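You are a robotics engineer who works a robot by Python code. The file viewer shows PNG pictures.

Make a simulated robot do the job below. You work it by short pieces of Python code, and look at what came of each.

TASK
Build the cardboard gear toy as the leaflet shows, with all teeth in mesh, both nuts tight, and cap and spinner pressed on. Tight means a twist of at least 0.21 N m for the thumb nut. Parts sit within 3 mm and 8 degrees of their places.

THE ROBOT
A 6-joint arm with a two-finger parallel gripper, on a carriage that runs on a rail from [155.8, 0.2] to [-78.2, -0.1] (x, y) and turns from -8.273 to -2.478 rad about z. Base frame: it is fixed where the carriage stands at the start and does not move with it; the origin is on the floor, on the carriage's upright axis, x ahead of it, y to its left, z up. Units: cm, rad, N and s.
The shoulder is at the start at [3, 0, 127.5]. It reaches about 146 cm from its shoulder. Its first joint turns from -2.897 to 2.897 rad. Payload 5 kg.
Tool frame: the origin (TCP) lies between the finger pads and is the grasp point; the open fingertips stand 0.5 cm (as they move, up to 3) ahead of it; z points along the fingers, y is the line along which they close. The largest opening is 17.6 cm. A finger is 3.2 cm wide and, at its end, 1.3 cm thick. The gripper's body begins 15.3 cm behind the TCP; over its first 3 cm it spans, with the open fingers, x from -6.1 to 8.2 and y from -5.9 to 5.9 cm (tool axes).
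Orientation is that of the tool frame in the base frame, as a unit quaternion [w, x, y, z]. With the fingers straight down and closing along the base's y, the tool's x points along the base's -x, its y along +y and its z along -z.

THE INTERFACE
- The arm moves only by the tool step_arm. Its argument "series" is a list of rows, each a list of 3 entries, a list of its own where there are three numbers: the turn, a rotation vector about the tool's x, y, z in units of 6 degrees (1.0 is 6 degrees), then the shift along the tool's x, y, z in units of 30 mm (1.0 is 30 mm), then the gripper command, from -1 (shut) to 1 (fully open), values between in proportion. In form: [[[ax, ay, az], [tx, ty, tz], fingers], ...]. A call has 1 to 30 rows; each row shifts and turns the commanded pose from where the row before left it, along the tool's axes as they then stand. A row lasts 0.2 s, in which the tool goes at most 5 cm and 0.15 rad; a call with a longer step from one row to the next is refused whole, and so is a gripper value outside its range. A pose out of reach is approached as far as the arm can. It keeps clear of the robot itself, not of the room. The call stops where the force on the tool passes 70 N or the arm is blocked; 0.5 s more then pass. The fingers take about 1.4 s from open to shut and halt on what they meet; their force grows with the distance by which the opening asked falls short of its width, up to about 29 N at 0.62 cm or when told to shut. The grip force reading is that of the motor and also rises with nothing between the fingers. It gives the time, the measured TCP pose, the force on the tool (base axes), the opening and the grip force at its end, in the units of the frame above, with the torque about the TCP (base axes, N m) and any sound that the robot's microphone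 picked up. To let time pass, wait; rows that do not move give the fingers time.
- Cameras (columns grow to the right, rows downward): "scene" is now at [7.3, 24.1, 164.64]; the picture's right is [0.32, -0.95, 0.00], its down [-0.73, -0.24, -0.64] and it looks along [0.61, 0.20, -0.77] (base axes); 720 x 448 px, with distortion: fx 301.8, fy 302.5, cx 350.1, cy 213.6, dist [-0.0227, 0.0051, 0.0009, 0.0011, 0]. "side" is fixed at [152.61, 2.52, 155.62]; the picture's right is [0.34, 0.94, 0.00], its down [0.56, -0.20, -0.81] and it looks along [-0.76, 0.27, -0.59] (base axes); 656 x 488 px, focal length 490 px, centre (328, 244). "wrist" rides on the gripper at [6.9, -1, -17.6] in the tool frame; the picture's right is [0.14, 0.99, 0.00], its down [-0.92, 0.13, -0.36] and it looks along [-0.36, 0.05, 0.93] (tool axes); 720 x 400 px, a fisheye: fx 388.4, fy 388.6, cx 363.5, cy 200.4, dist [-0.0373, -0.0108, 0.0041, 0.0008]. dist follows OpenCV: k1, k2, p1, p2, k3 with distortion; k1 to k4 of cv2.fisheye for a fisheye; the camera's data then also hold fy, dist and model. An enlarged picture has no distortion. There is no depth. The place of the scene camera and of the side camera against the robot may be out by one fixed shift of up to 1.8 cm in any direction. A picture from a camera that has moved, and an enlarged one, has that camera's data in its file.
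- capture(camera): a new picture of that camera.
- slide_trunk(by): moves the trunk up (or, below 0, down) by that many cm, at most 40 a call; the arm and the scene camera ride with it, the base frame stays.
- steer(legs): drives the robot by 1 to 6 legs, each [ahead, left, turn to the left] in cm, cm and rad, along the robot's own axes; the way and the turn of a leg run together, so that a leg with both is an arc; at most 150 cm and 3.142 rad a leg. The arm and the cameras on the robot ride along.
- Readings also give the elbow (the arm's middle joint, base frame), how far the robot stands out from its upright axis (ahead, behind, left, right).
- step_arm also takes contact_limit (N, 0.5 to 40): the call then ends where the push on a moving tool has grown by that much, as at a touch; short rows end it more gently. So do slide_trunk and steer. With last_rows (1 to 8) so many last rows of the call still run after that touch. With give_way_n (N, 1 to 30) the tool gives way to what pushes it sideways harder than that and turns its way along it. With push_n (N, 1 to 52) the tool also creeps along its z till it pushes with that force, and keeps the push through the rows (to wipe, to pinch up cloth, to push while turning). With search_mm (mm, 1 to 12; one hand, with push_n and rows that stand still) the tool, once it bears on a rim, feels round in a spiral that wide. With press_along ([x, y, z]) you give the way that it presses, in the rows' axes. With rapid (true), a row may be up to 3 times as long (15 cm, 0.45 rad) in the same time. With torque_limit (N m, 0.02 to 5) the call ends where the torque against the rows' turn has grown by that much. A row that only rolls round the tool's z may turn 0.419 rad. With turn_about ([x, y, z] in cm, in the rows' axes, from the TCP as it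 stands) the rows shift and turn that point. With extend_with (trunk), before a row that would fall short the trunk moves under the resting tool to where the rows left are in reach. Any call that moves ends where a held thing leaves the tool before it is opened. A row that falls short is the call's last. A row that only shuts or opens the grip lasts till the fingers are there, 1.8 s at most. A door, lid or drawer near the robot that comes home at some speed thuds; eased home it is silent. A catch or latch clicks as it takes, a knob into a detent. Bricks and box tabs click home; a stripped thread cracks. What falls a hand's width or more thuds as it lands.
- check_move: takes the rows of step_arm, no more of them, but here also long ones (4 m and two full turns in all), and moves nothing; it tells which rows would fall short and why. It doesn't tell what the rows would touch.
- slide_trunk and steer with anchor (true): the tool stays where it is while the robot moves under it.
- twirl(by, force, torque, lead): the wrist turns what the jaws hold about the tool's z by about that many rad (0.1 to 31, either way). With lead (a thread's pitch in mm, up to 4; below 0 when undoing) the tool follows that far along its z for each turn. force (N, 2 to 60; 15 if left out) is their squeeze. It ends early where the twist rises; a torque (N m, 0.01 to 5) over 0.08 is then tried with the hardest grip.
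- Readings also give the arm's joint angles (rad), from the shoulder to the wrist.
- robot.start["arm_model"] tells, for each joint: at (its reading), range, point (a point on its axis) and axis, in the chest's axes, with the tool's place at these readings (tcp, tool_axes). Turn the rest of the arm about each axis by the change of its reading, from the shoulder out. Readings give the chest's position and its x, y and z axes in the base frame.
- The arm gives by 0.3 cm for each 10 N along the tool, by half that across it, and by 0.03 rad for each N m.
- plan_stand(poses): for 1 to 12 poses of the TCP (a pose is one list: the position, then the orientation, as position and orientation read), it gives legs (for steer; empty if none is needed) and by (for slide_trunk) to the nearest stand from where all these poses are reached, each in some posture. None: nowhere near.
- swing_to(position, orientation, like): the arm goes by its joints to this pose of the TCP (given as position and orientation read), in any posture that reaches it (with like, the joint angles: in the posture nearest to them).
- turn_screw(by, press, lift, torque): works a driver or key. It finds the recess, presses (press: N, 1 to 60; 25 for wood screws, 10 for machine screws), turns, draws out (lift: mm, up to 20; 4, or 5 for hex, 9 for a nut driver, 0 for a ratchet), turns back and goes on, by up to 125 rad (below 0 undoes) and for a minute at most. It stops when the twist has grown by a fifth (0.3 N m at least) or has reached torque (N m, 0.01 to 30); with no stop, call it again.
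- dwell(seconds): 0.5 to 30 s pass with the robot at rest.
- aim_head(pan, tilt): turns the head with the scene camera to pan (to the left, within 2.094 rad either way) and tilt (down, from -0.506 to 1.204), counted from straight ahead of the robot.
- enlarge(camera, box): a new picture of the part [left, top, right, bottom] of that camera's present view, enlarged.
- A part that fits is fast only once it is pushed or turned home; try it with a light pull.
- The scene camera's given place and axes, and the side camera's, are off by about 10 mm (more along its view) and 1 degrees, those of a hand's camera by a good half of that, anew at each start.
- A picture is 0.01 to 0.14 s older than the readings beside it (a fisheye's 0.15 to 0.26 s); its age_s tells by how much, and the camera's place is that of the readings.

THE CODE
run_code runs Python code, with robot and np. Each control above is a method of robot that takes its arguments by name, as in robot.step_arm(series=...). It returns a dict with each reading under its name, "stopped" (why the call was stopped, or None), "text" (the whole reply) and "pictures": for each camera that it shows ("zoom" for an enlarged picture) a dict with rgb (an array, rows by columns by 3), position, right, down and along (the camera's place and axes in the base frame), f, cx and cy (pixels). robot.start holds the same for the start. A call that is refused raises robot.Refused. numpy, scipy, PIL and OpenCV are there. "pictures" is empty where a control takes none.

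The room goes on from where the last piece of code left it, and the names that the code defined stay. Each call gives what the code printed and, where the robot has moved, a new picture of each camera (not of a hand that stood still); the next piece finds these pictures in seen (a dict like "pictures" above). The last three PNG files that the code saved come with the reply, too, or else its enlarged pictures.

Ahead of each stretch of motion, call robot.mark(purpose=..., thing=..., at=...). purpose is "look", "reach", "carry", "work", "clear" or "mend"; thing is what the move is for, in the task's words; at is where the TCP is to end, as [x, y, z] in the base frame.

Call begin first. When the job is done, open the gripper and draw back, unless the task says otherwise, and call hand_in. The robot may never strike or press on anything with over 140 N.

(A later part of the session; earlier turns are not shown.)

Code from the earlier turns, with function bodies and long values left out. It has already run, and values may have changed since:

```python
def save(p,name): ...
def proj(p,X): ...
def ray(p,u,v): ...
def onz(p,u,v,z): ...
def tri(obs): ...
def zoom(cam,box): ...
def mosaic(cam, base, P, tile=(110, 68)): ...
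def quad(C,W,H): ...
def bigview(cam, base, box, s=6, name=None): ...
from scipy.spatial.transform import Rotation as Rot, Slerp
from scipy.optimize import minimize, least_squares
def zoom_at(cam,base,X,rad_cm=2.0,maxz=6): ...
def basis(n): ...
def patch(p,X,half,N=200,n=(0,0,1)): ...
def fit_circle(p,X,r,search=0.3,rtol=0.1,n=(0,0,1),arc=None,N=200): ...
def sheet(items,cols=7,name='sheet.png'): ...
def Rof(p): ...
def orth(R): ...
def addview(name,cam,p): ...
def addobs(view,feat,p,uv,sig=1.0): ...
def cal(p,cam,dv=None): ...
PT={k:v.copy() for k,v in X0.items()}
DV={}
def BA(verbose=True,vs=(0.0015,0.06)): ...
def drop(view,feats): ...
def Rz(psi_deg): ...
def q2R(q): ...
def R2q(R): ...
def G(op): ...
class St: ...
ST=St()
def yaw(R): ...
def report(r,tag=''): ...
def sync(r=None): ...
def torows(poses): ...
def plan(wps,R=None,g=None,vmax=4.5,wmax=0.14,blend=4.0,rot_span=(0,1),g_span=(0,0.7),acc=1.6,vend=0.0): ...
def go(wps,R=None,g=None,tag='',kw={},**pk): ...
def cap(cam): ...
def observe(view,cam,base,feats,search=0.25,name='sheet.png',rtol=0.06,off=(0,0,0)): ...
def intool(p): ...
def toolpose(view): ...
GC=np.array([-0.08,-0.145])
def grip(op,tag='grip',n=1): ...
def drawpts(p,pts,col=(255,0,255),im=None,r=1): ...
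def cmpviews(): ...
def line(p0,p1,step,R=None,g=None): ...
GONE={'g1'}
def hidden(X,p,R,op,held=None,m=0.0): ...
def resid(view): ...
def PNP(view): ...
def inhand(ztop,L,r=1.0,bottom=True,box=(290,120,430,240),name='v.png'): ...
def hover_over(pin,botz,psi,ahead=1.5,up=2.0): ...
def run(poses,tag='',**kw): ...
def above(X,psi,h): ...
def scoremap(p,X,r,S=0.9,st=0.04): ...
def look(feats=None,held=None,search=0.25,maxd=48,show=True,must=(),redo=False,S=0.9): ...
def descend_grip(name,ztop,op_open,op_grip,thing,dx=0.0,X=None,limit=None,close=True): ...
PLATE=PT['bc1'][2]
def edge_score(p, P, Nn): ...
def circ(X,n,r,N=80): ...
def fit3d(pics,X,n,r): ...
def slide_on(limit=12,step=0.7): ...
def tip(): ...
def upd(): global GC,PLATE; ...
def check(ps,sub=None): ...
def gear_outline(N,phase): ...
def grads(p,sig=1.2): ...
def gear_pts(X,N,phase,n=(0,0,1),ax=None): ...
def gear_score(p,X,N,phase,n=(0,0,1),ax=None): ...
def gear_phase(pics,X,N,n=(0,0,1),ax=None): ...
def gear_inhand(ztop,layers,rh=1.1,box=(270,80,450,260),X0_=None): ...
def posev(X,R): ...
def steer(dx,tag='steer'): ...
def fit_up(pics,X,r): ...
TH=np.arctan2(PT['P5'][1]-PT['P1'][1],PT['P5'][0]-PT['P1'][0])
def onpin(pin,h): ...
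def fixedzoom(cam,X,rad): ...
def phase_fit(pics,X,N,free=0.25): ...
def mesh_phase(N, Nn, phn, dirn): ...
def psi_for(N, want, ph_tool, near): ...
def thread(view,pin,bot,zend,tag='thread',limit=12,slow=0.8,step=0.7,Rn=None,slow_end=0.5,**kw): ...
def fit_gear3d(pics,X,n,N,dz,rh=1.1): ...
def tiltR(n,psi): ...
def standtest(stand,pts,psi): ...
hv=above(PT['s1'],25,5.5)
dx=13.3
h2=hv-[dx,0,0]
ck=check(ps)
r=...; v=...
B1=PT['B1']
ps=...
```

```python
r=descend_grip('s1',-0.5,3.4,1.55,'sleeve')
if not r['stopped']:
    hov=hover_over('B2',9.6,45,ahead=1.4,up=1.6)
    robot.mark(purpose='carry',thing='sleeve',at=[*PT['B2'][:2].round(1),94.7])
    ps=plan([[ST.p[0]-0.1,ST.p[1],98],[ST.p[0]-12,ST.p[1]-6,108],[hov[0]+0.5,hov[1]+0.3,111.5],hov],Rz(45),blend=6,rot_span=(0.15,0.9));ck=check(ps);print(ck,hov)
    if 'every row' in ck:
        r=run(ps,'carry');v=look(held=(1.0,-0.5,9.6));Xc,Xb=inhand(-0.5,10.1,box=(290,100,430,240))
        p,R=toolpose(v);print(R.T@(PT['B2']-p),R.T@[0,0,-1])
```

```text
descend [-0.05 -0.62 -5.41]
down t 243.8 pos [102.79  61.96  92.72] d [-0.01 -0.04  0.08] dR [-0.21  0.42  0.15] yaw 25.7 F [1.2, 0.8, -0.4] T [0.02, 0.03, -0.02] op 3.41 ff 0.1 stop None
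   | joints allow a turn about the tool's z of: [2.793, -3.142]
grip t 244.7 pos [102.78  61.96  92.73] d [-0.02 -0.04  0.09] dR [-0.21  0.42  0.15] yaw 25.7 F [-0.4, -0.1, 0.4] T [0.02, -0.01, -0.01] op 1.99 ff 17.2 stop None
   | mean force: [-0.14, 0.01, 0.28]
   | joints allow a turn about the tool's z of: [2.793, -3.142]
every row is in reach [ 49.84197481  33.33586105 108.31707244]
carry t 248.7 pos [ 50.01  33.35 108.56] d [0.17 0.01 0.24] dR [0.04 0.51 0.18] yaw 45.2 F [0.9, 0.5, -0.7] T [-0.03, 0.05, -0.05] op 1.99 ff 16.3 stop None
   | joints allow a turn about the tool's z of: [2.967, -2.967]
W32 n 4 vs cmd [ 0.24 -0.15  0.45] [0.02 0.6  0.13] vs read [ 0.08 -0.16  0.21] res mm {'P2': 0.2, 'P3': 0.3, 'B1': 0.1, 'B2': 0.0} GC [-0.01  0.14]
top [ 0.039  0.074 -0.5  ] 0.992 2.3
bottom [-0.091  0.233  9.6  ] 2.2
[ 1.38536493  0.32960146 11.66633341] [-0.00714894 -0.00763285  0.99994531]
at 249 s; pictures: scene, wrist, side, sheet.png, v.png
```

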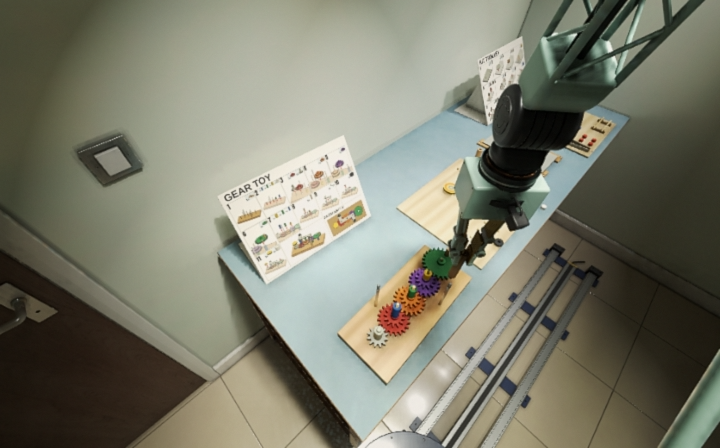

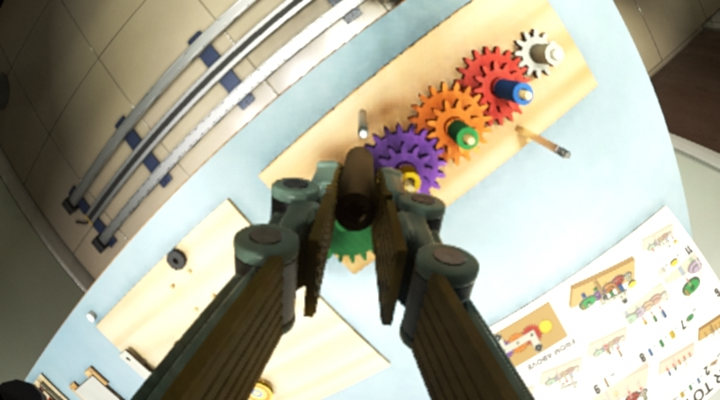

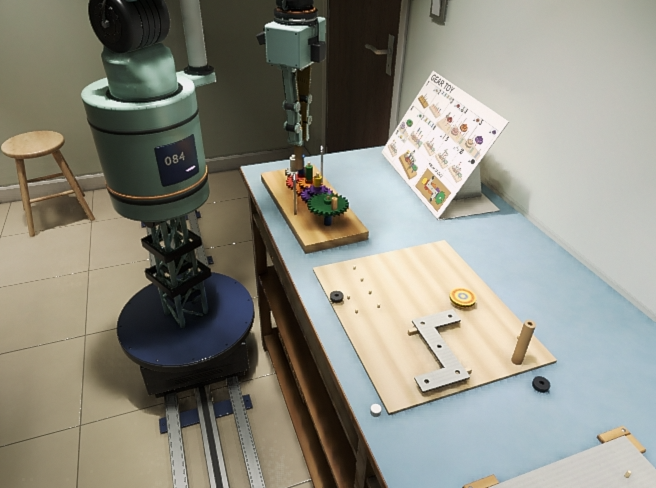

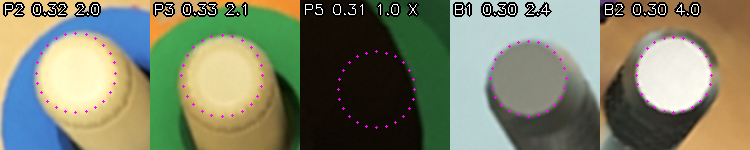

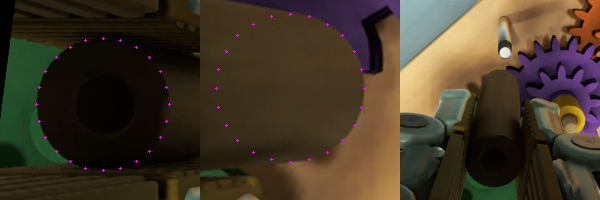

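```python
zh=zoom('wrist',(310,125,410,235));zt=intool(zh)
def cyl_sil(p,A,B,r,s=np.linspace(0.15,0.95,25)):
    out=[];ax=(B-A)/np.linalg.norm(B-A);w=p['position']-A;w-=ax*(w@ax);d=np.linalg.norm(w);w/=d;u=np.cross(ax,w)
    for sg in(1,-1):
        n=w*(r/d)+sg*u*np.sqrt(1-(r/d)**2);out.append(A+(B-A)*s[:,None]+r*n)
    return out
def fit_cyl(p,A,B,r,arc=70):
    def f(x,ret=False):
        a=A+[x[0],x[1],0];b=B+[x[2],x[3],0];ax=b-a
        L=cyl_sil(p,a,b,r,np.linspace(0.45,0.98,25));c1=circ(a,ax,r)[0];c2=circ(b,ax,r,120)[0];k=int(arc/3);c2=np.vstack([c2[-k:],c2[:k]])
        if ret:return np.vstack(L+[c1,c2]),a,b
        return -sum(edge_score(p,q,None) for q in L+[c1,c2])
    best=None;rng=np.random.default_rng(0)
    for i in range(10):
        y=rng.normal(size=4)*0.06*(i>0)
        s=minimize(f,y,method='Nelder-Mead',options=dict(xatol=1e-3,fatol=1e-4,initial_simplex=np.vstack([y,y+np.eye(4)*0.04])))
        if best is None or s.fun<best.fun:best=s
    return f(best.x,True)
pts,a,b=fit_cyl(zt,np.array([0.0,0.11,-0.42]),np.array([-0.09,0.15,9.68]),1.0);print(a,b)
im=(255*(zt['rgb']/255.)**0.5).astype(np.uint8);save(drawpts(zt,pts,im=im),'a.png')
zd=fixedzoom('side',p+R@np.array([0,0,6.]),7)
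aw,bw=p+R@a,p+R@b
save(drawpts(zd,np.vstack(cyl_sil(zd,aw,bw,1.0)+[circ(bw,[0,0,1],1.0,20)[0],circ(PT['B2'],[0,0,1],0.3,12)[0]])),'b.png')
```

```text
[ 0.00751757  0.08225855 -0.42      ] [-0.111937    0.24700433  9.68      ]
at 249 s; pictures: a.png, b.png
```

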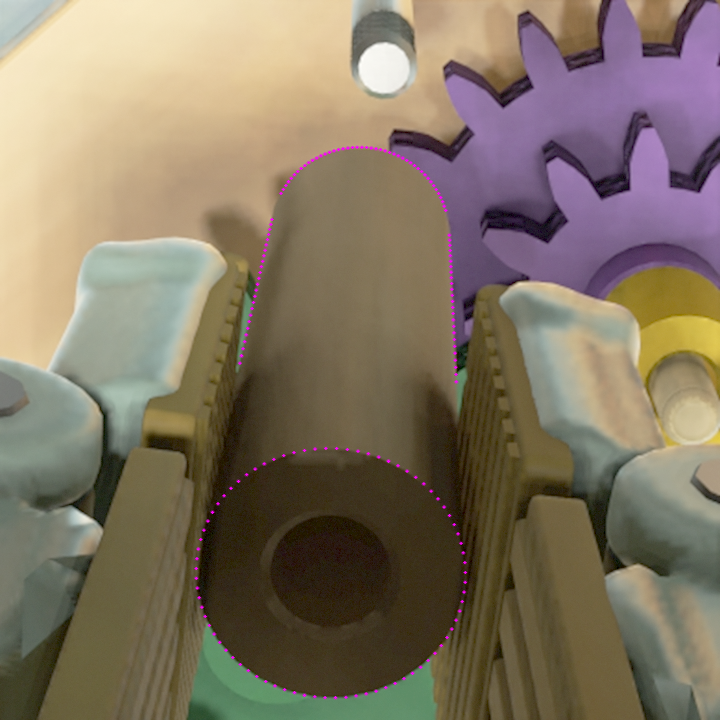

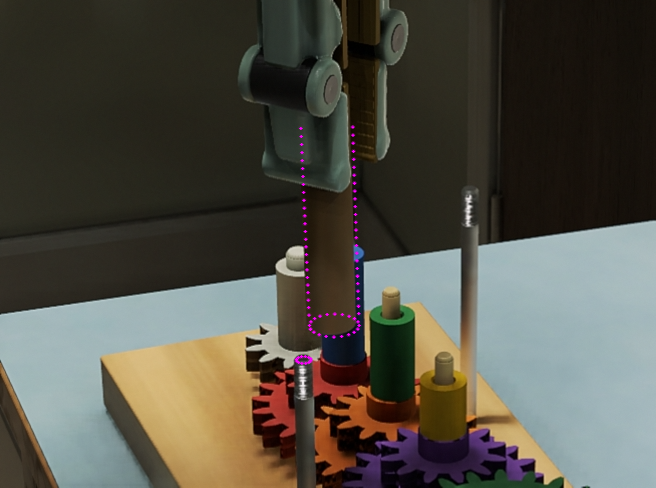

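```python
ST.R=Rot.from_rotvec(np.radians([0,0.45,0.15])).as_matrix()@ST.R;ST.p=ST.p+[0.2,-0.1,0.3]
def level(view,axis):
    p,R=toolpose(view);u=R@(axis/np.linalg.norm(axis));w=np.cross(u,[0,0,-1.])
    print('level by deg',np.degrees(w).round(2));return Rot.from_rotvec(w).as_matrix()@ST.R
Rn=level(v,b-a)
robot.mark(purpose='carry',thing='sleeve',at=[*PT['B2'][:2].round(1),94.8])
r=thread(v,'B2',b+[0.02,0,0],PLATE+0.08,Rn=Rn,limit=12)
```

```text
level by deg [-1.16 -0.78 -0.  ]
shift [-1.25 -0.79 -1.97] rows 29 end [48.79 32.44 94.67]
thread t 256.9 pos [48.92 32.47 94.72] d [ 0.13  0.03 -0.  ] dR [-0.29  0.22 -0.48] yaw 44.7 F [-0.4, 0.1, -0.2] T [-0.02, -0.03, 0.0] op 1.99 ff 16.4 stop stopped in row 29: the force on the tool changed by as much as was asked; the commanded pose now lies on the row's line, as far along as the tool got
   | joints allow a turn about the tool's z of: [1.396, -5.76]
   | stopped in row 29: the force on the tool changed by as much as was asked; the commanded pose now lies on the row's line, as far along as the tool got
at 257 s; pictures: scene, wrist, side
```

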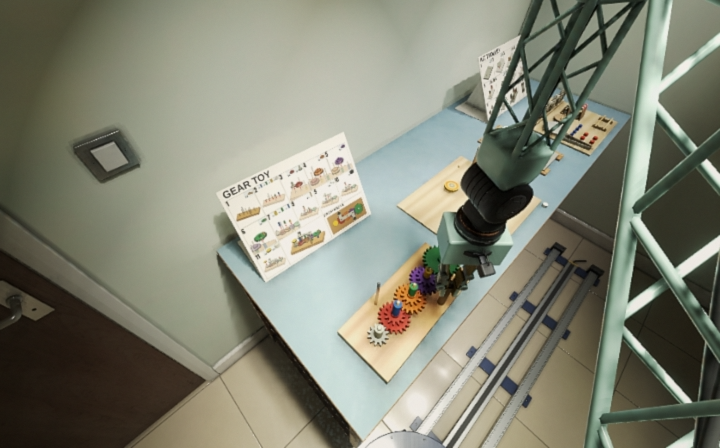

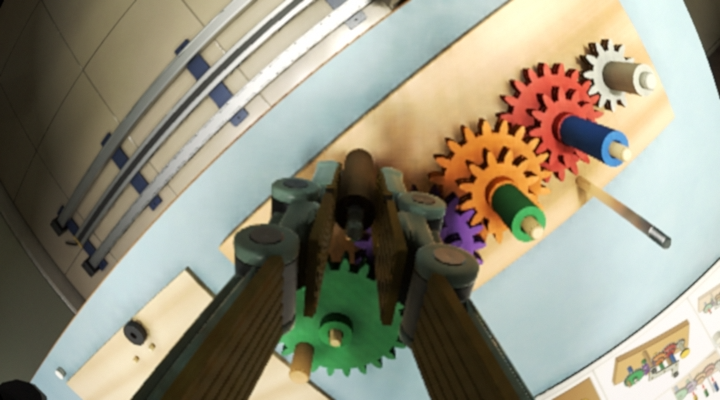

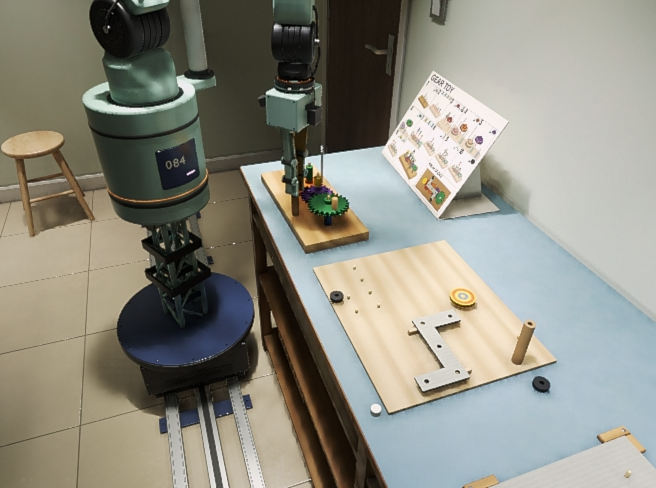

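```python
def steer(dx,tag='steer'):
    c0=np.array(ST.r['chest position'],float);a0=np.array(ST.r['chest axes'])[0];h=np.arctan2(a0[1],a0[0])
    r=robot.steer(legs=[[float(dx*np.cos(h)),float(-dx*np.sin(h)),0]]);c1=np.array(r['chest position'],float);a1=np.array(r['chest axes'])[0];dh=np.arctan2(a1[1],a1[0])-h
    M=Rot.from_rotvec([0,0,dh]).as_matrix();ST.p=M@(ST.p-[c0[0],0,0])+[c1[0],0,0];ST.R=M@ST.R
    report(r,tag);print('base',r['robot x, y, heading'],r['chest position'],'dh',round(np.degrees(dh),2));return r
print(ST.r['chest position'],ST.r['joint angles'])
robot.mark(purpose='clear',thing='sleeve',at=[*ST.p[:2].round(1),102])
r=grip(3.4,'open')
hv=above(PT['s2'],45,5.5)
robot.mark(purpose='reach',thing='sleeve',at=[*hv[:2].round(1),92.6])
ps=plan([[ST.p[0],ST.p[1],103.5],[hv[0]-3,hv[1]-1.5,103],hv],Rz(45),G(3.8),blend=3,rot_span=(0.2,0.9),g_span=(0.2,0.8));ck=check(ps+[(hv-[0,0,6],Rz(45),ST.g)]);print(ck)
if 'every row' in ck:
    r=run(ps,'to s2');v=look(must=['s2']);p,R=toolpose(v);print(R.T@(PT['s2']-p),ST.r['joint angles'],ST.r['chest position'])
    for s in(8,6,4):print(s,standtest(s,[[60,48,109],[45,46,109],[36.4,45.3,109]]+[[B1[0],B1[1],z] for z in(104,100,97,95,93.5)],45))
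```

```text
[12.12, -0.05, 126.32] [-0.25, 0.654, 0.0, 2.508, -1.93, 0.019, 1.902]
open t 257.7 pos [48.91 32.47 94.73] d [0.12 0.03 0.01] dR [-0.29  0.23  0.03] yaw 45.2 F [0.5, 0.7, 0.8] T [-0.02, 0.0, -0.04] op 3.4 ff 0.1 stop None
   | mean force: [0.02, 0.23, -0.17]
   | joints allow a turn about the tool's z of: [1.571, -5.76]
would fall short: row 1, 2, 3, 4, 5 (row 1: the arm can't take that pose from this posture; short by 0.8 cm and 0.0 rad; another posture of the arm reaches the last pose; with extend_with the robot looks for a place from which the rows are in reach)
at 258 s; pictures: scene, wrist, side
```

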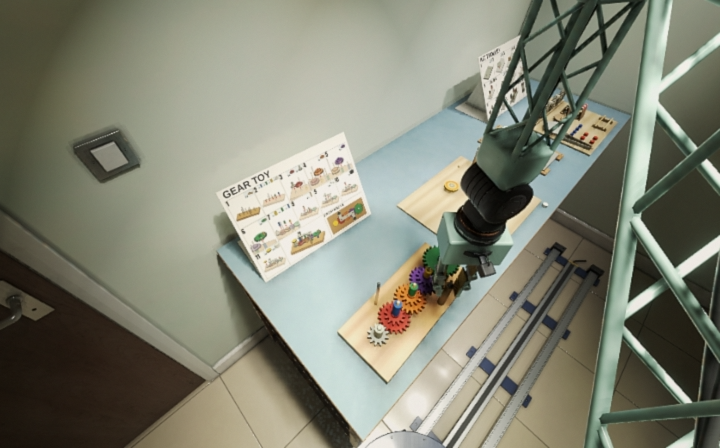

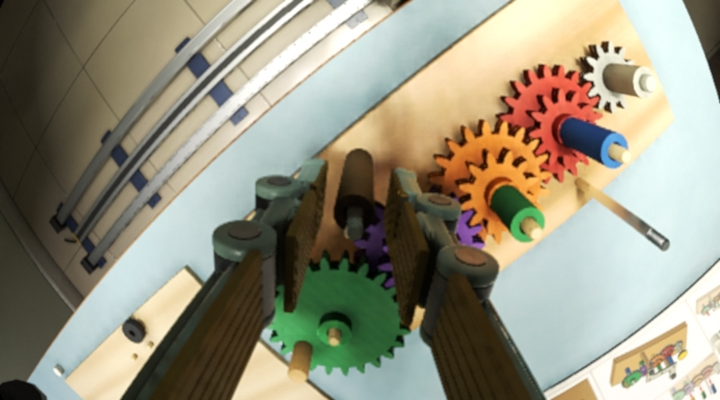

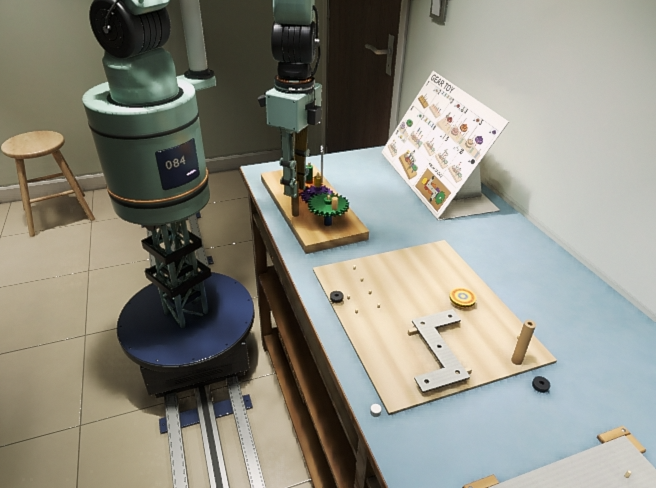

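```python
for step in(0.15,0.3,0.5):
    a1=ST.p+[0,0,3.0]
    ps=line(ST.p,a1,step)+line(a1,ST.p+[0,0,8.5],1.0)
    print(step,len(ps),robot.check_move(series=torows(ps))['text'])
```

```text
0.15 26 every row is in reach
0.3 16 every row is in reach
0.5 12 every row is in reach
at 258 s; pictures: scene, wrist, side
```

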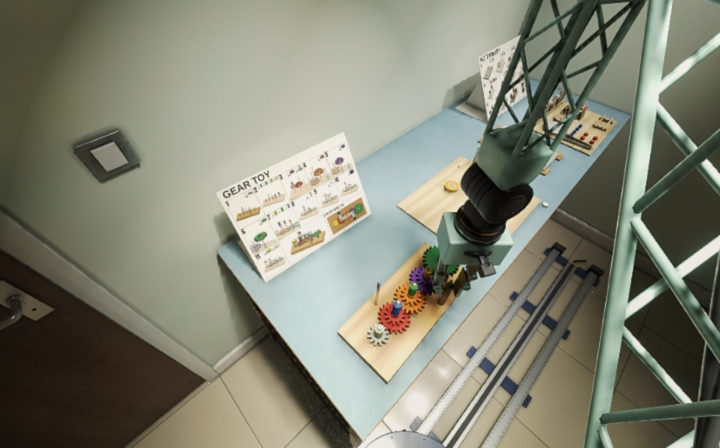

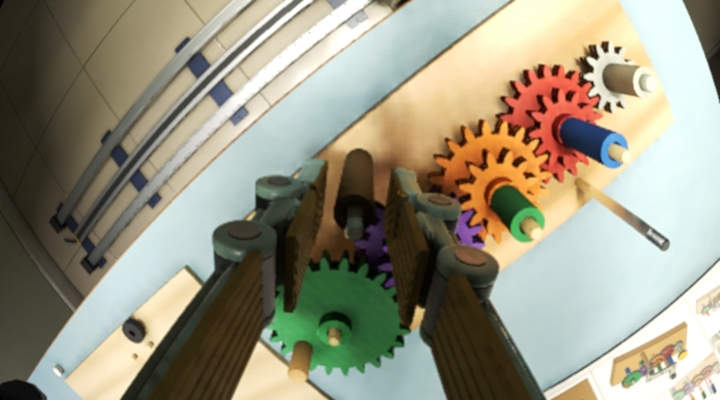

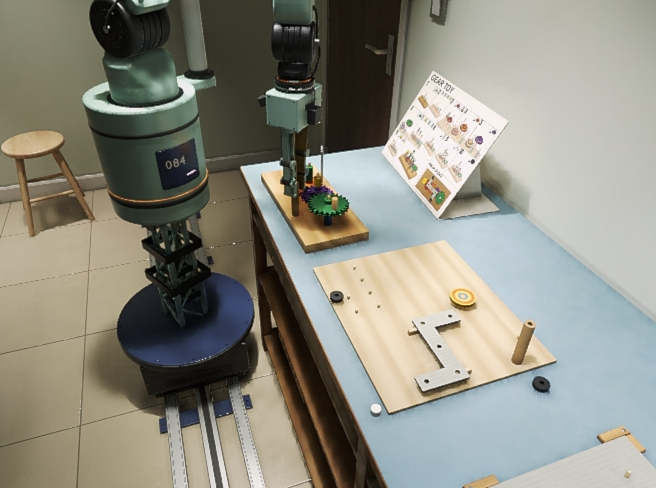

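```python
def after(ps,*a,**k):
    keep=(ST.p,ST.R,ST.g);ST.p,ST.R,ST.g=ps[-1]
    try: return ps+plan(*a,**k)
    finally: ST.p,ST.R,ST.g=keep
a1=ST.p+[0,0,2.4]
ps=after(line(ST.p,a1,0.3),[[ST.p[0],ST.p[1],103.5],[hv[0]-3,hv[1]-1.5,103],hv],Rz(45),G(3.8),blend=3,rot_span=(0.2,0.9),g_span=(0.2,0.8));ck=check(ps+[(hv-[0,0,6],Rz(45),ST.g)]);print(len(ps),ck)
if 'every row' in ck:
    r=run(ps,'to s2');v=look(must=['s2']);p,R=toolpose(v);print(R.T@(PT['s2']-p),ST.r['joint angles'],ST.r['chest position'])
    for s in(8,6,4):print(s,standtest(s,[[60,48,109],[45,46,109],[36.4,45.3,109]]+[[B1[0],B1[1],z] for z in(104,100,97,95,93.5)],45))
```

```text
27 every row is in reach
to s2 t 263.7 pos [107.43  58.06  98.08] d [-0.01  0.07 -0.44] dR [-0.3   0.12  0.18] yaw 45.2 F [-0.5, 0.5, 0.1] T [-0.05, -0.05, -0.02] op 3.72 ff 0.2 stop None
   | joints allow a turn about the tool's z of: [3.142, -2.618]
W33 n 2 vs cmd [-0.05 -0.2  -0.52] [-0.37  0.32  0.02] vs read [-0.04 -0.27 -0.07] res mm {'s2': 0.0, 'h4': 0.1} GC [-0.01  0.14]
[-0.22515598  0.25007358  4.9703387 ] [-0.047, 1.246, 0.0, 0.667, -0.003, 1.236, -0.237] [12.05, -0.13, 126.57]
8 ok
6 ok
4 ok
at 264 s; pictures: scene, wrist, side, sheet.png
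```

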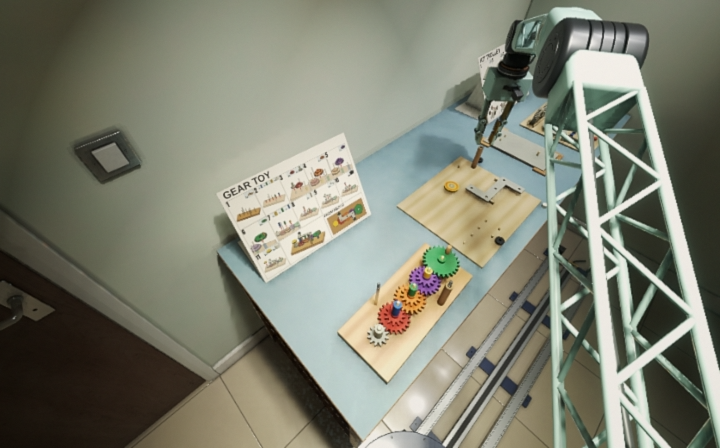

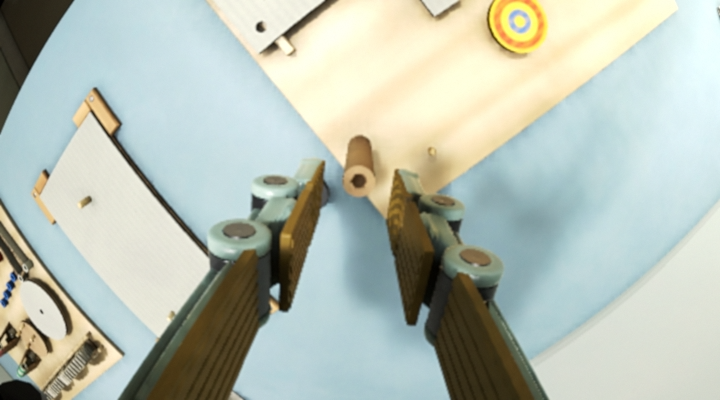

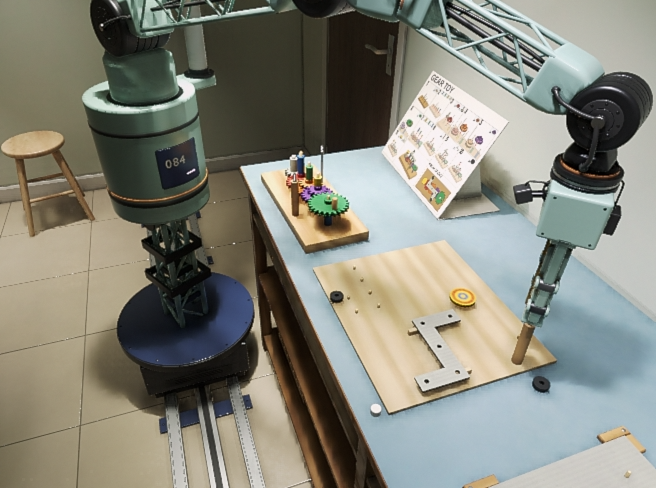

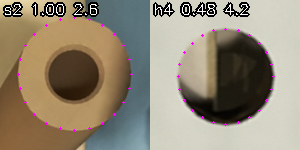

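```python
ST.p=ST.p+[0,-0.05,-0.3]
r=descend_grip('s2',-0.5,3.4,1.55,'sleeve')
if not r['stopped']:
    hov=hover_over('B1',9.6,45,ahead=1.4,up=1.8);dx=-10.0;h2=hov-[dx,0,0]
    robot.mark(purpose='carry',thing='sleeve',at=[*PT['B1'][:2].round(1),94.7])
    ps=after(line(ST.p,ST.p+[0,0,1.2],0.6),[[ST.p[0]-0.1,ST.p[1],99],[ST.p[0]-14,ST.p[1]-3,108],[h2[0]+3,h2[1]+0.5,110.5],h2],Rz(45),blend=6);ck=check(ps);print(ck,hov)
    if 'every row' in ck:
        r=run(ps,'carry');r=steer(dx);v=look(held=(1.0,-0.5,9.6))
        zh=zoom('wrist',(310,125,410,235));zt=intool(zh);Xc,rr,s,vis=fit_circle(zt,np.array([*GC,-0.5]),1.0,0.3,0.05);print(Xc,rr)
        pts,a,b=fit_cyl(zt,Xc,Xc+[0,0,10.1],1.0);print(a,b)
        im=(255*(zt['rgb']/255.)**0.5).astype(np.uint8);save(drawpts(zt,pts,im=im),'a.png')
        p,R=toolpose(v);print(R.T@(PT['B1']-p),R.T@[0,0,-1],ST.r['joint angles'])
```

```text
descend [ 0.04  0.2  -5.47]
down t 265.2 pos [107.51  58.19  92.42] d [ 0.03  0.05 -0.33] dR [-0.24  0.27  0.18] yaw 45.2 F [-0.1, 1.0, 0.3] T [0.0, -0.01, 0.0] op 3.39 ff 0.1 stop None
   | joints allow a turn about the tool's z of: [3.142, -2.618]
grip t 266.1 pos [107.51  58.19  92.43] d [ 0.03  0.05 -0.32] dR [-0.24  0.27  0.18] yaw 45.2 F [0.7, 0.1, 0.1] T [-0.02, 0.02, -0.02] op 2.0 ff 16.3 stop None
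   | mean force: [0.14, -0.38, 0.04]
   | joints allow a turn about the tool's z of: [3.142, -2.618]
every row is in reach [ 36.51660231  45.18495897 108.51771133]
carry t 270.5 pos [ 46.76  45.01 108.81] d [ 0.24 -0.17  0.29] dR [-0.3   0.12  0.18] yaw 45.2 F [-0.6, 0.3, 0.6] T [-0.02, 0.04, 0.0] op 2.0 ff 16.3 stop None
   | joints allow a turn about the tool's z of: [2.793, -3.142]
steer t 271.8 pos [ 36.62  45.09 108.93] d [ 0.21 -0.07  0.41] dR [-0.28  0.38  0.07] yaw 45.0 F [-0.6, -0.6, 0.3] T [-0.03, 0.03, 0.0] op 2.0 ff 15.7 stop None
base [1.95, -0.25, 0.503] [1.91, -0.06, 127.33] dh -0.05
W34 n 6 vs cmd [ 0.15 -0.14  0.29] [-0.38  0.53 -0.01] vs read [-0.06 -0.07 -0.13] res mm {'P2': 0.7, 'P3': 0.4, 'P4': 0.2, 'P5': 0.8, 'B1': 0.1, 'B2': 0.1} GC [-0.01  0.13]
[ 0.09688457  0.09880415 -0.5       ] 0.9971875
[ 0.10337948  0.09953934 -0.5       ] [-0.01432091  0.16999102  9.6       ]
[ 1.16252569  0.27937801 11.70373081] [-0.01130592 -0.0018312   0.99993441] [-0.435, 0.449, 0.0, 2.297, 0.009, 0.405, 0.141]
at 272 s; pictures: scene, wrist, side, sheet.png, a.png
```

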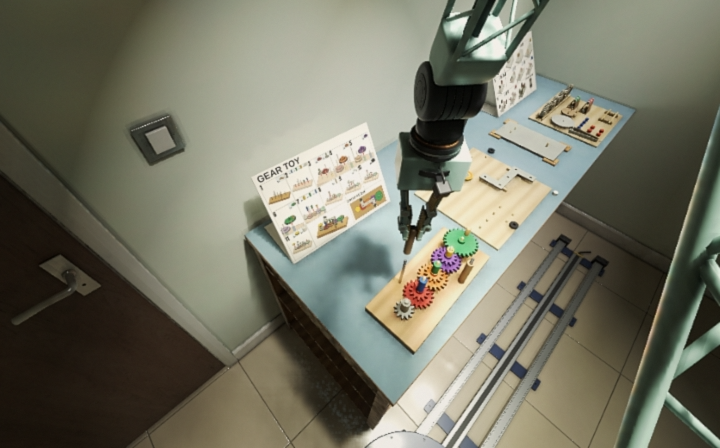

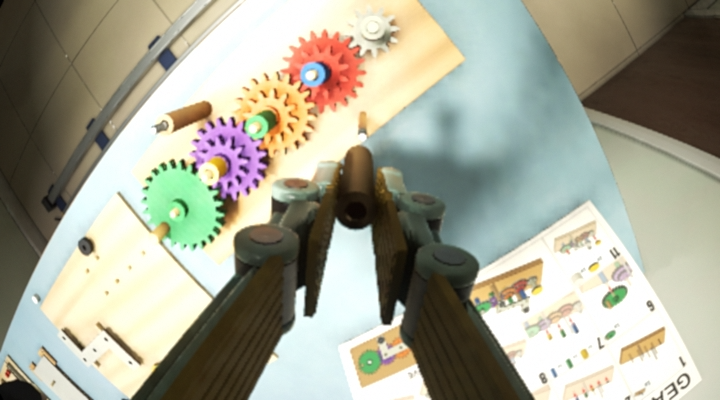

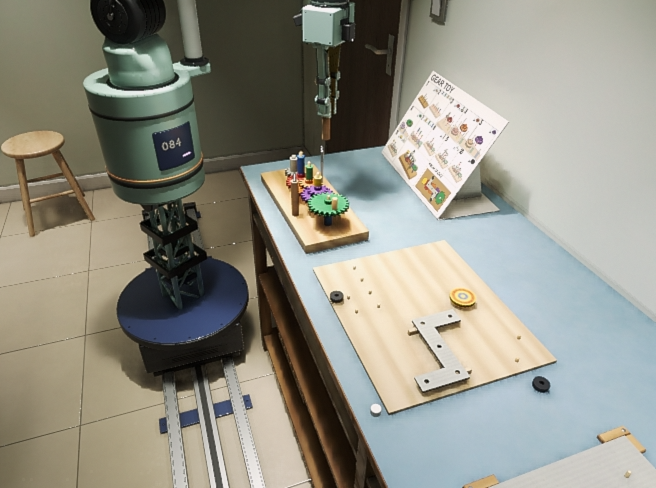

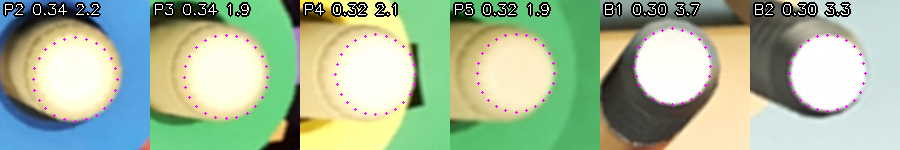

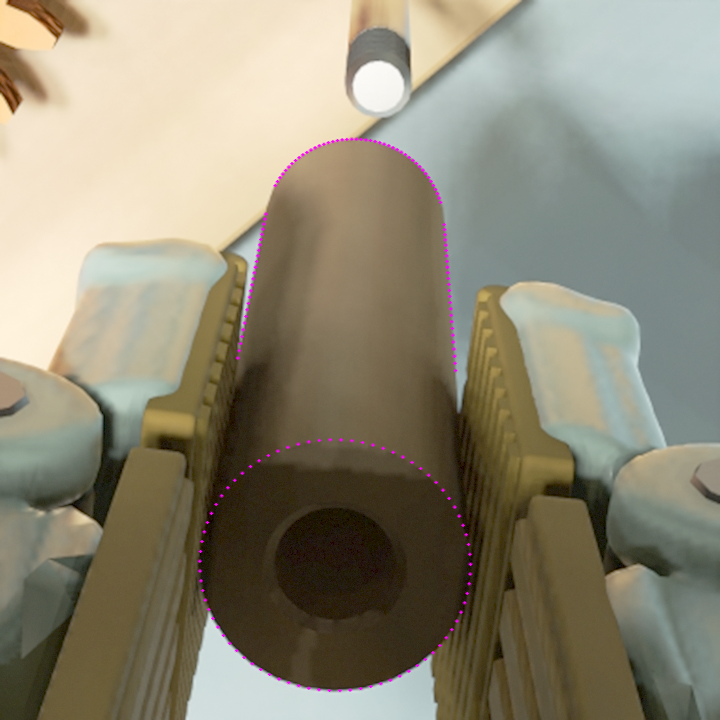

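```python
ST.R=Rot.from_rotvec(np.radians([-0.32,0.33,0.05])).as_matrix()@ST.R;ST.p=ST.p+[0.15,-0.1,0.2]
Rn=level(v,b-a)
robot.mark(purpose='carry',thing='sleeve',at=[*PT['B1'][:2].round(1),94.8])
r=thread(v,'B1',b+[0.02,0,0],PLATE+0.15,Rn=Rn,limit=12)
print(r['joint angles'])
for k in['h1','h2','h3','h4','h5','P2','P3','P4','B1','B2']:print(k,PT[k].round(3))
```

```text
level by deg [-0.37 -0.34 -0.  ]
shift [-0.97 -0.69 -2.09] rows 29 end [35.59 44.37 94.73]
thread t 279.0 pos [35.58 44.44 94.79] d [-0.01  0.07  0.06] dR [-0.14 -0.08  0.03] yaw 45.0 F [2.6, -4.4, 0.0] T [-0.09, -0.04, -0.03] op 2.0 ff 16.4 stop None
   | joints allow a turn about the tool's z of: [2.793, -3.316]
[-0.449, 0.686, 0.0, 2.363, -0.084, 0.103, 0.246]
h1 [94.365 51.306 84.91 ]
h2 [94.36  45.101 84.9  ]
h3 [100.767  45.102  84.91 ]
h4 [107.172  45.102  84.919]
h5 [107.171  38.9    84.911]
P2 [35.681 38.109 96.059]
P3 [42.103 38.388 96.077]
P4 [48.506 38.666 96.076]
B1 [35.43  44.314 97.115]
B2 [48.757 32.447 97.124]
at 279 s; pictures: scene, wrist, side
```

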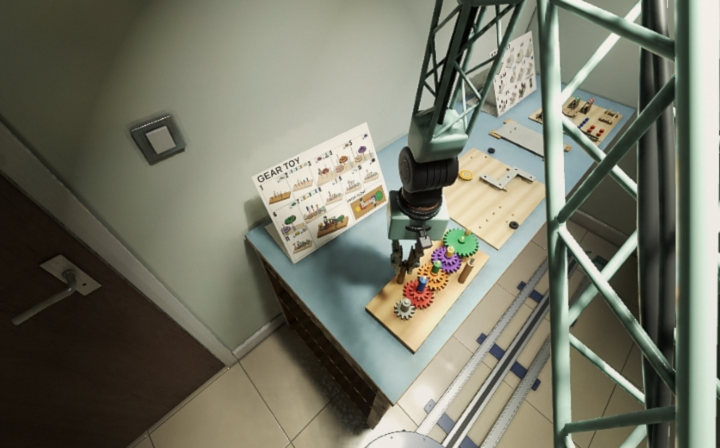

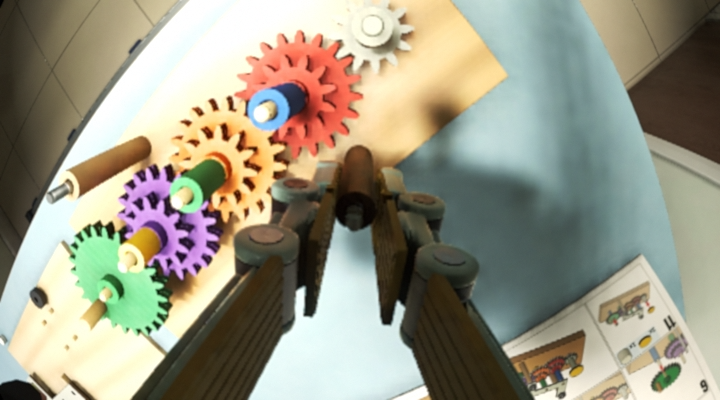

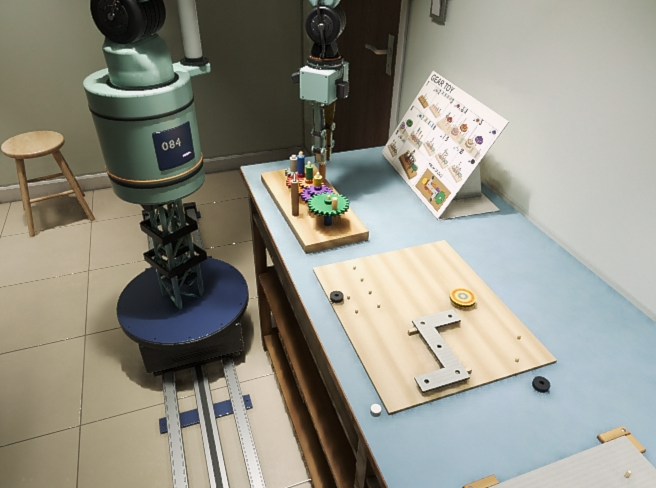

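```python
robot.mark(purpose='clear',thing='sleeve',at=[*ST.p[:2].round(1),102])
r=grip(3.4,'open')
hv=above(PT['h3'],0,6.0)
robot.mark(purpose='reach',thing='bridge',at=[*hv[:2].round(1),86.2])
ps=after(line(ST.p,ST.p+[0,0,1.0],0.5),[[ST.p[0],ST.p[1],103.5],[hv[0]-4,hv[1],101],hv],Rz(0),G(5.0),blend=3,rot_span=(0.2,0.9),g_span=(0.2,0.8));ck=check(ps+[(hv-[0,0,5],Rz(0),ST.g)]);print(len(ps),ck)
if 'every row' in ck:
    r=run(ps,'to bridge');v=look(must=['h1','h2','h3','h4']);p,R=toolpose(v)
    print([(R.T@(PT[k]-p)).round(2) for k in('h1','h2','h3','h4','h5')])
    zd=fixedzoom('side',PT['h5']+[0,3,-1],5);save(zd,'a.png')
```

```text
open t 280.0 pos [35.58 44.43 94.78] d [-0.01  0.06  0.05] dR [0.07 0.01 0.03] yaw 45.0 F [-0.2, -0.5, -0.5] T [0.01, 0.01, -0.01] op 3.39 ff 0.1 stop None
   | mean force: [0.3, -0.11, -0.49]
   | joints allow a turn about the tool's z of: [2.793, -3.316]
22 every row is in reach
to bridge t 284.9 pos [100.72  45.39  91.22] d [-0.04  0.42  0.31] dR [ 0.11  0.   -0.  ] yaw -0.0 F [-0.4, -0.8, 0.3] T [0.04, -0.13, 0.02] op 4.9 ff 0.1 stop None
   | joints allow a turn about the tool's z of: [2.443, -3.316]
W35 n 6 vs cmd [-0.14  0.29  0.26] [ 0.22  0.27 -0.11] vs read [-0.11 -0.13 -0.05] res mm {'spin': 0.0, 'cap': 0.1, 'h1': 0.1, 'h2': 0.0, 'h3': 0.0, 'h4': 0.1} GC [-0.01  0.14]
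[array([6.24, 6.01, 6.31]), array([ 6.23, -0.19,  6.3 ]), array([-0.18, -0.18,  6.26]), array([-6.58, -0.16,  6.22]), array([-6.59, -6.37,  6.2 ])]
at 285 s; pictures: scene, wrist, side, sheet.png, a.png
```

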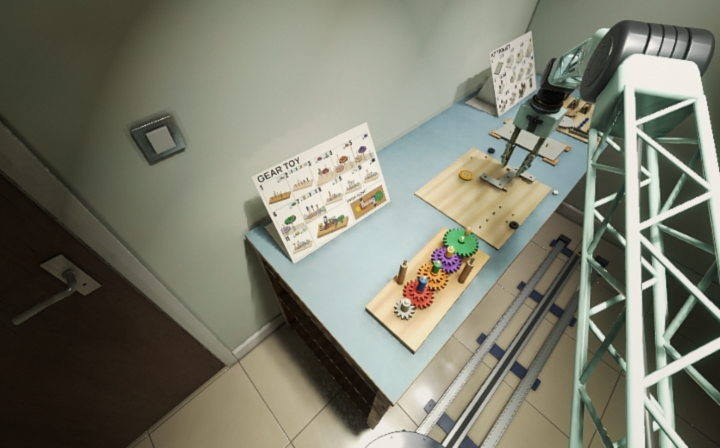

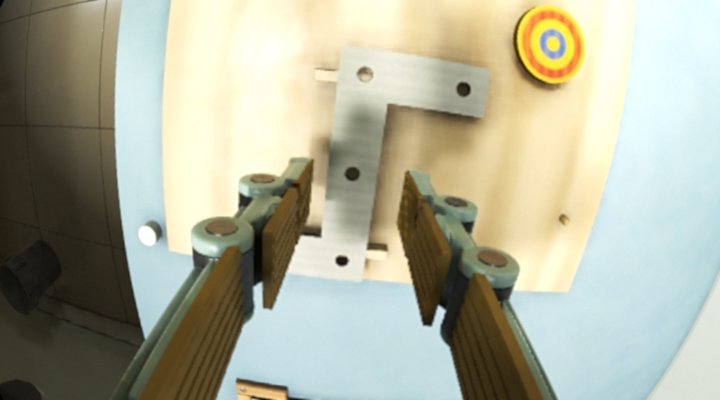

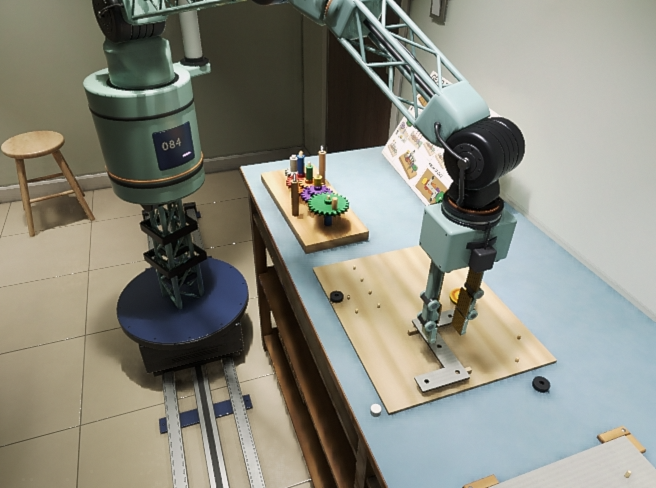

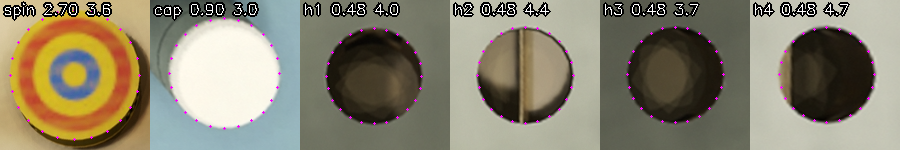

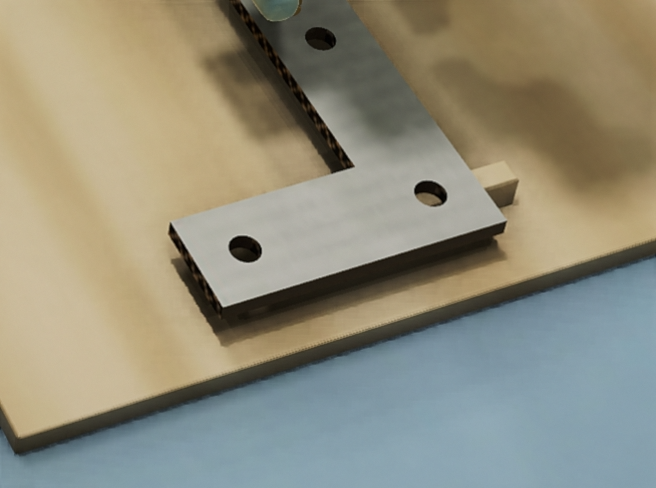

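```python
ST.p=ST.p+[-0.05,0.2,0.2];ST.R=Rot.from_rotvec(np.radians([0.1,0.05,-0.05])).as_matrix()@ST.R
Xt=onz(zd,222,306,PT['h5'][2]);print([ (t,proj(zd,Xt-[0,0,t]).round(1)) for t in(0.4,0.5,0.6,0.7)])
r=descend_grip('h3',1.45,4.8,2.6,'bridge');GONE|={'h1','h2','h3','h4','h5'}
if not r['stopped']:
    psi=np.degrees(TH);Rb=Rz(psi)
    hov=np.array([PT['P3'][0],PT['P3'][1],PT['B1'][2]+1.6+2.05])-Rb@np.array([2.6+GC[0],GC[1],0])
    robot.mark(purpose='carry',thing='bridge',at=[*PT['P3'][:2].round(1),97.3])
    ps=after(line(ST.p,ST.p+[0,0,0.8],0.8),[[ST.p[0],ST.p[1],103],[hov[0]+1,hov[1],104.5],hov],Rb,blend=6,rot_span=(0.2,0.9));ck=check(ps);print(ck,hov)
    if 'every row' in ck:
        r=run(ps,'carry');v=look(feats=['P2','B1','B2'],must=['P2','B1'])
```

```text
[(0.4, array([220.2, 314.8])), (0.5, array([219.7, 317. ])), (0.6, array([219.3, 319.2])), (0.7, array([218.8, 321.4]))]
descend [ 0.15 -0.3  -4.81]
down t 286.3 pos [100.83  45.03  86.12] d [-0.03  0.16 -0.18] dR [0.01 0.06 0.05] yaw 0.0 F [-0.2, 0.4, -1.0] T [-0.02, -0.01, 0.01] op 4.83 ff 0.1 stop None
   | joints allow a turn about the tool's z of: [2.443, -3.316]
grip t 287.1 pos [100.82  45.03  86.13] d [-0.04  0.16 -0.17] dR [ 0.01 -0.05  0.05] yaw -0.0 F [0.0, -0.4, -1.0] T [0.02, 0.03, 0.01] op 3.14 ff 21.8 stop None
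   | mean force: [0.08, 0.14, -0.35]
   | joints allow a turn about the tool's z of: [2.443, -3.316]
every row is in reach [ 44.69567939  38.36302298 100.76053974]
carry t 291.6 pos [ 44.63  38.28 100.77] d [-0.07 -0.08  0.01] dR [-0.23 -0.01 -0.22] yaw 2.3 F [-0.3, -0.3, -0.6] T [-0.04, 0.01, 0.01] op 3.14 ff 21.4 stop None
   | joints allow a turn about the tool's z of: [2.269, -3.665]
W36 n 2 vs cmd [-0.11 -0.27 -0.04] [-0.18  0.16 -0.26] vs read [-0.04 -0.19 -0.05] res mm {'P2': 0.6, 'B1': 0.0} GC [-0.02  0.13]
at 292 s; pictures: scene, wrist, side, sheet.png
```

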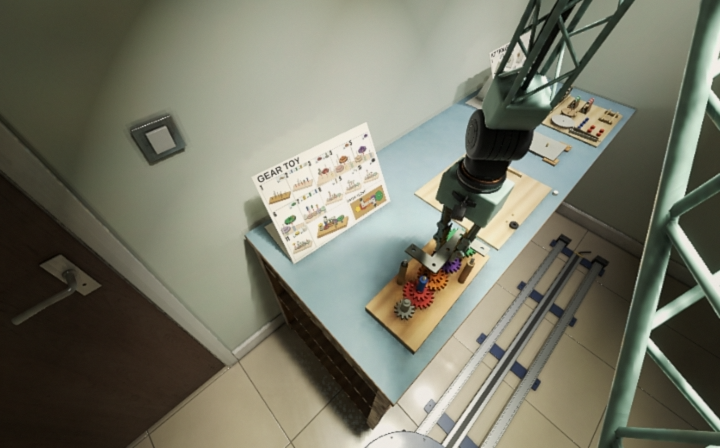

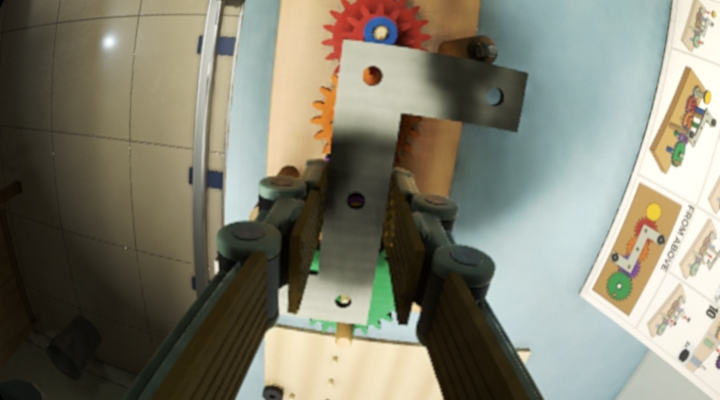

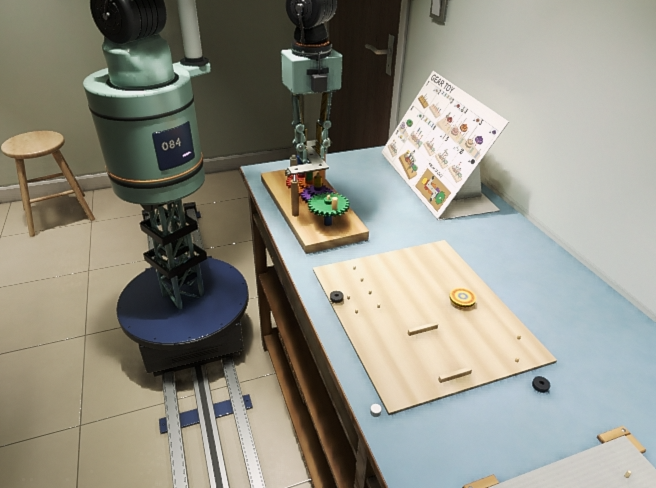

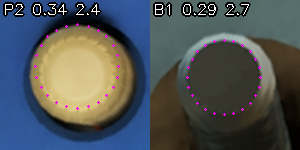

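```python
HM={'h1':(6.4,6.2),'h2':(6.4,0),'h3':(0,0),'h4':(-6.4,0),'h5':(-6.4,-6.2)}
def fit_bridge(show=True):
    Wt=intool(cap('wrist'));ob=[];items=[]
    for k in('h1','h2','h3','h4'):
        X=np.array([HM[k][0]+GC[0],HM[k][1]+GC[1],1.4]);z=intool(zoom_at('wrist',Wt,X,1.2))
        Xc,rr,s,vis=fit_circle(z,X,0.47,0.35,0.06,N=150);ob.append((k,z,proj(z,Xc)));items.append((f'{k} {rr:.2f} {s:.1f}',vis))
    def f(x):
        R=Rot.from_rotvec(x[:3]).as_matrix()
        return np.concatenate([proj(z,x[3:]+R@[*HM[k],0])-uv for k,z,uv in ob]+[x[:2]*30])
    s=least_squares(f,[0,0,0,0,0.1,1.4]);print('bridge rot deg',np.degrees(s.x[:3]).round(2),'pos',s.x[3:].round(3),'res px',s.fun.round(1))
    if show:sheet(items,8,'v.png')
    return Rot.from_rotvec(s.x[:3]).as_matrix(),s.x[3:]
Rbt,pbt=fit_bridge()
# better P2 fit: outer rim
zc=cal(ST.Z['P2'],'wrist',DV[v]);Xp,rr,s,vis=fit_circle(zc,PT['P2']-[0,0,0.1],0.39,0.15,0.06);print('P2 rim',Xp-PT['P2'],rr,s)
p,R=toolpose(v)
HW={k:p+R@(pbt+Rbt@[*HM[k],0]) for k in HM};PIN=dict(h1='B1',h2='P2',h3='P3',h4='P4',h5='B2')
for k in HM:print(k,(HW[k]-PT[PIN[k]]).round(2))
ims=[]
for cam in('scene','side'):
    b_=cap(cam);dv=DV['B0'] if cam=='side' else None
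    for nm,X,rad in(('B2',PT['B2'],0.3),('h5',HW['h5'],0.47),('B1',PT['B1'],0.3),('h1',HW['h1'],0.47)):
        z=cal(zoom_at(cam,cal(b_,cam,dv),X,2),cam,dv);Xc,rr,s,vis=fit_circle(z,X,rad,0.6 if cam=='scene' else 0.3,0.06,N=150);print(cam,nm,(Xc-X).round(2),round(s,1));ims.append((cam+nm,vis))
sheet(ims,8,'a.png')
```

```text
bridge rot deg [ 0.19 -0.26 -0.01] pos [0.002 0.104 1.088] res px [-0.   0.2 -0.1 -0.2  0.   0.1  0.1 -0.   0.1 -0.1]
P2 rim [ 0.04419643 -0.01205357 -0.1       ] 0.41139107142857145 3.637038469314575
h1 [ 2.51 -0.19  2.47]
h2 [ 2.5  -0.18  3.57]
h3 [ 2.48 -0.2   3.56]
h4 [ 2.47 -0.23  3.57]
h5 [ 2.46 -0.2   2.56]
scene B2 [-0.29  0.01  0.  ] 2.5
scene h5 [-0.45  0.01  0.  ] 3.6
scene B1 [-0.29 -0.    0.  ] 2.2
scene h1 [-0.42 -0.02  0.  ] 2.7
side B2 [-0.2  -0.34  0.  ] 1.4
side h5 [0.09 0.01 0.  ] 3.9
side B1 [-0.33 -0.05  0.  ] 1.2
side h1 [-0.28 -0.31  0.  ] 1.4
at 292 s; pictures: v.png, a.png
```

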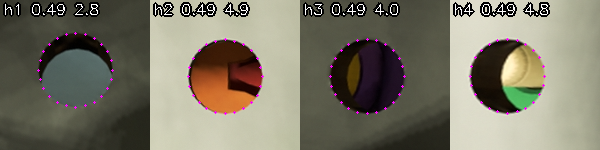

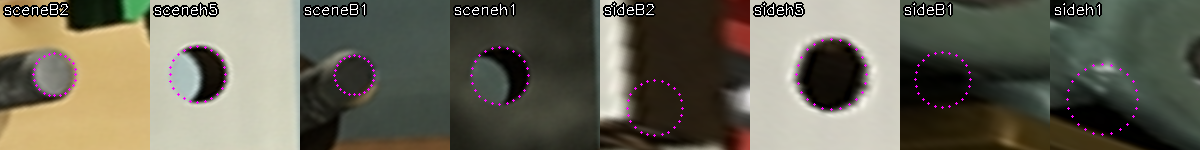

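```python
Rn=Rot.from_rotvec(np.radians([0,0,0.2])).as_matrix()@ST.R
T=np.array([PT['P3'][0]+0.05,PT['P3'][1],PT['B1'][2]])
T[:2]=np.mean([PT[k][:2] for k in('B1','B2','P2','P3','P4')],0)+[0.05,0]
robot.mark(purpose='carry',thing='bridge',at=[*PT['P3'][:2].round(1),96.9])
r=thread(v,T,pbt+[0,0,0.6],PLATE+10.1,Rn=Rn,limit=8,slow=1.5)
```

```text
shift [-2.43  0.2  -1.92] rows 18 end [42.26 38.57 96.9 ]
thread t 294.4 pos [42.31 38.8  98.96] d [ 0.05  0.23 -0.  ] dR [-0.12  0.11  0.15] yaw 2.9 F [-0.1, -0.6, 0.5] T [-0.02, 0.08, -0.02] op 3.14 ff 20.9 stop stopped in row 12: the force on the tool changed by as much as was asked; the commanded pose now lies on the row's line, as far along as the tool got
   | joints allow a turn about the tool's z of: [2.269, -3.665]
   | stopped in row 12: the force on the tool changed by as much as was asked; the commanded pose now lies on the row's line, as far along as the tool got
at 294 s; pictures: scene, wrist, side
```

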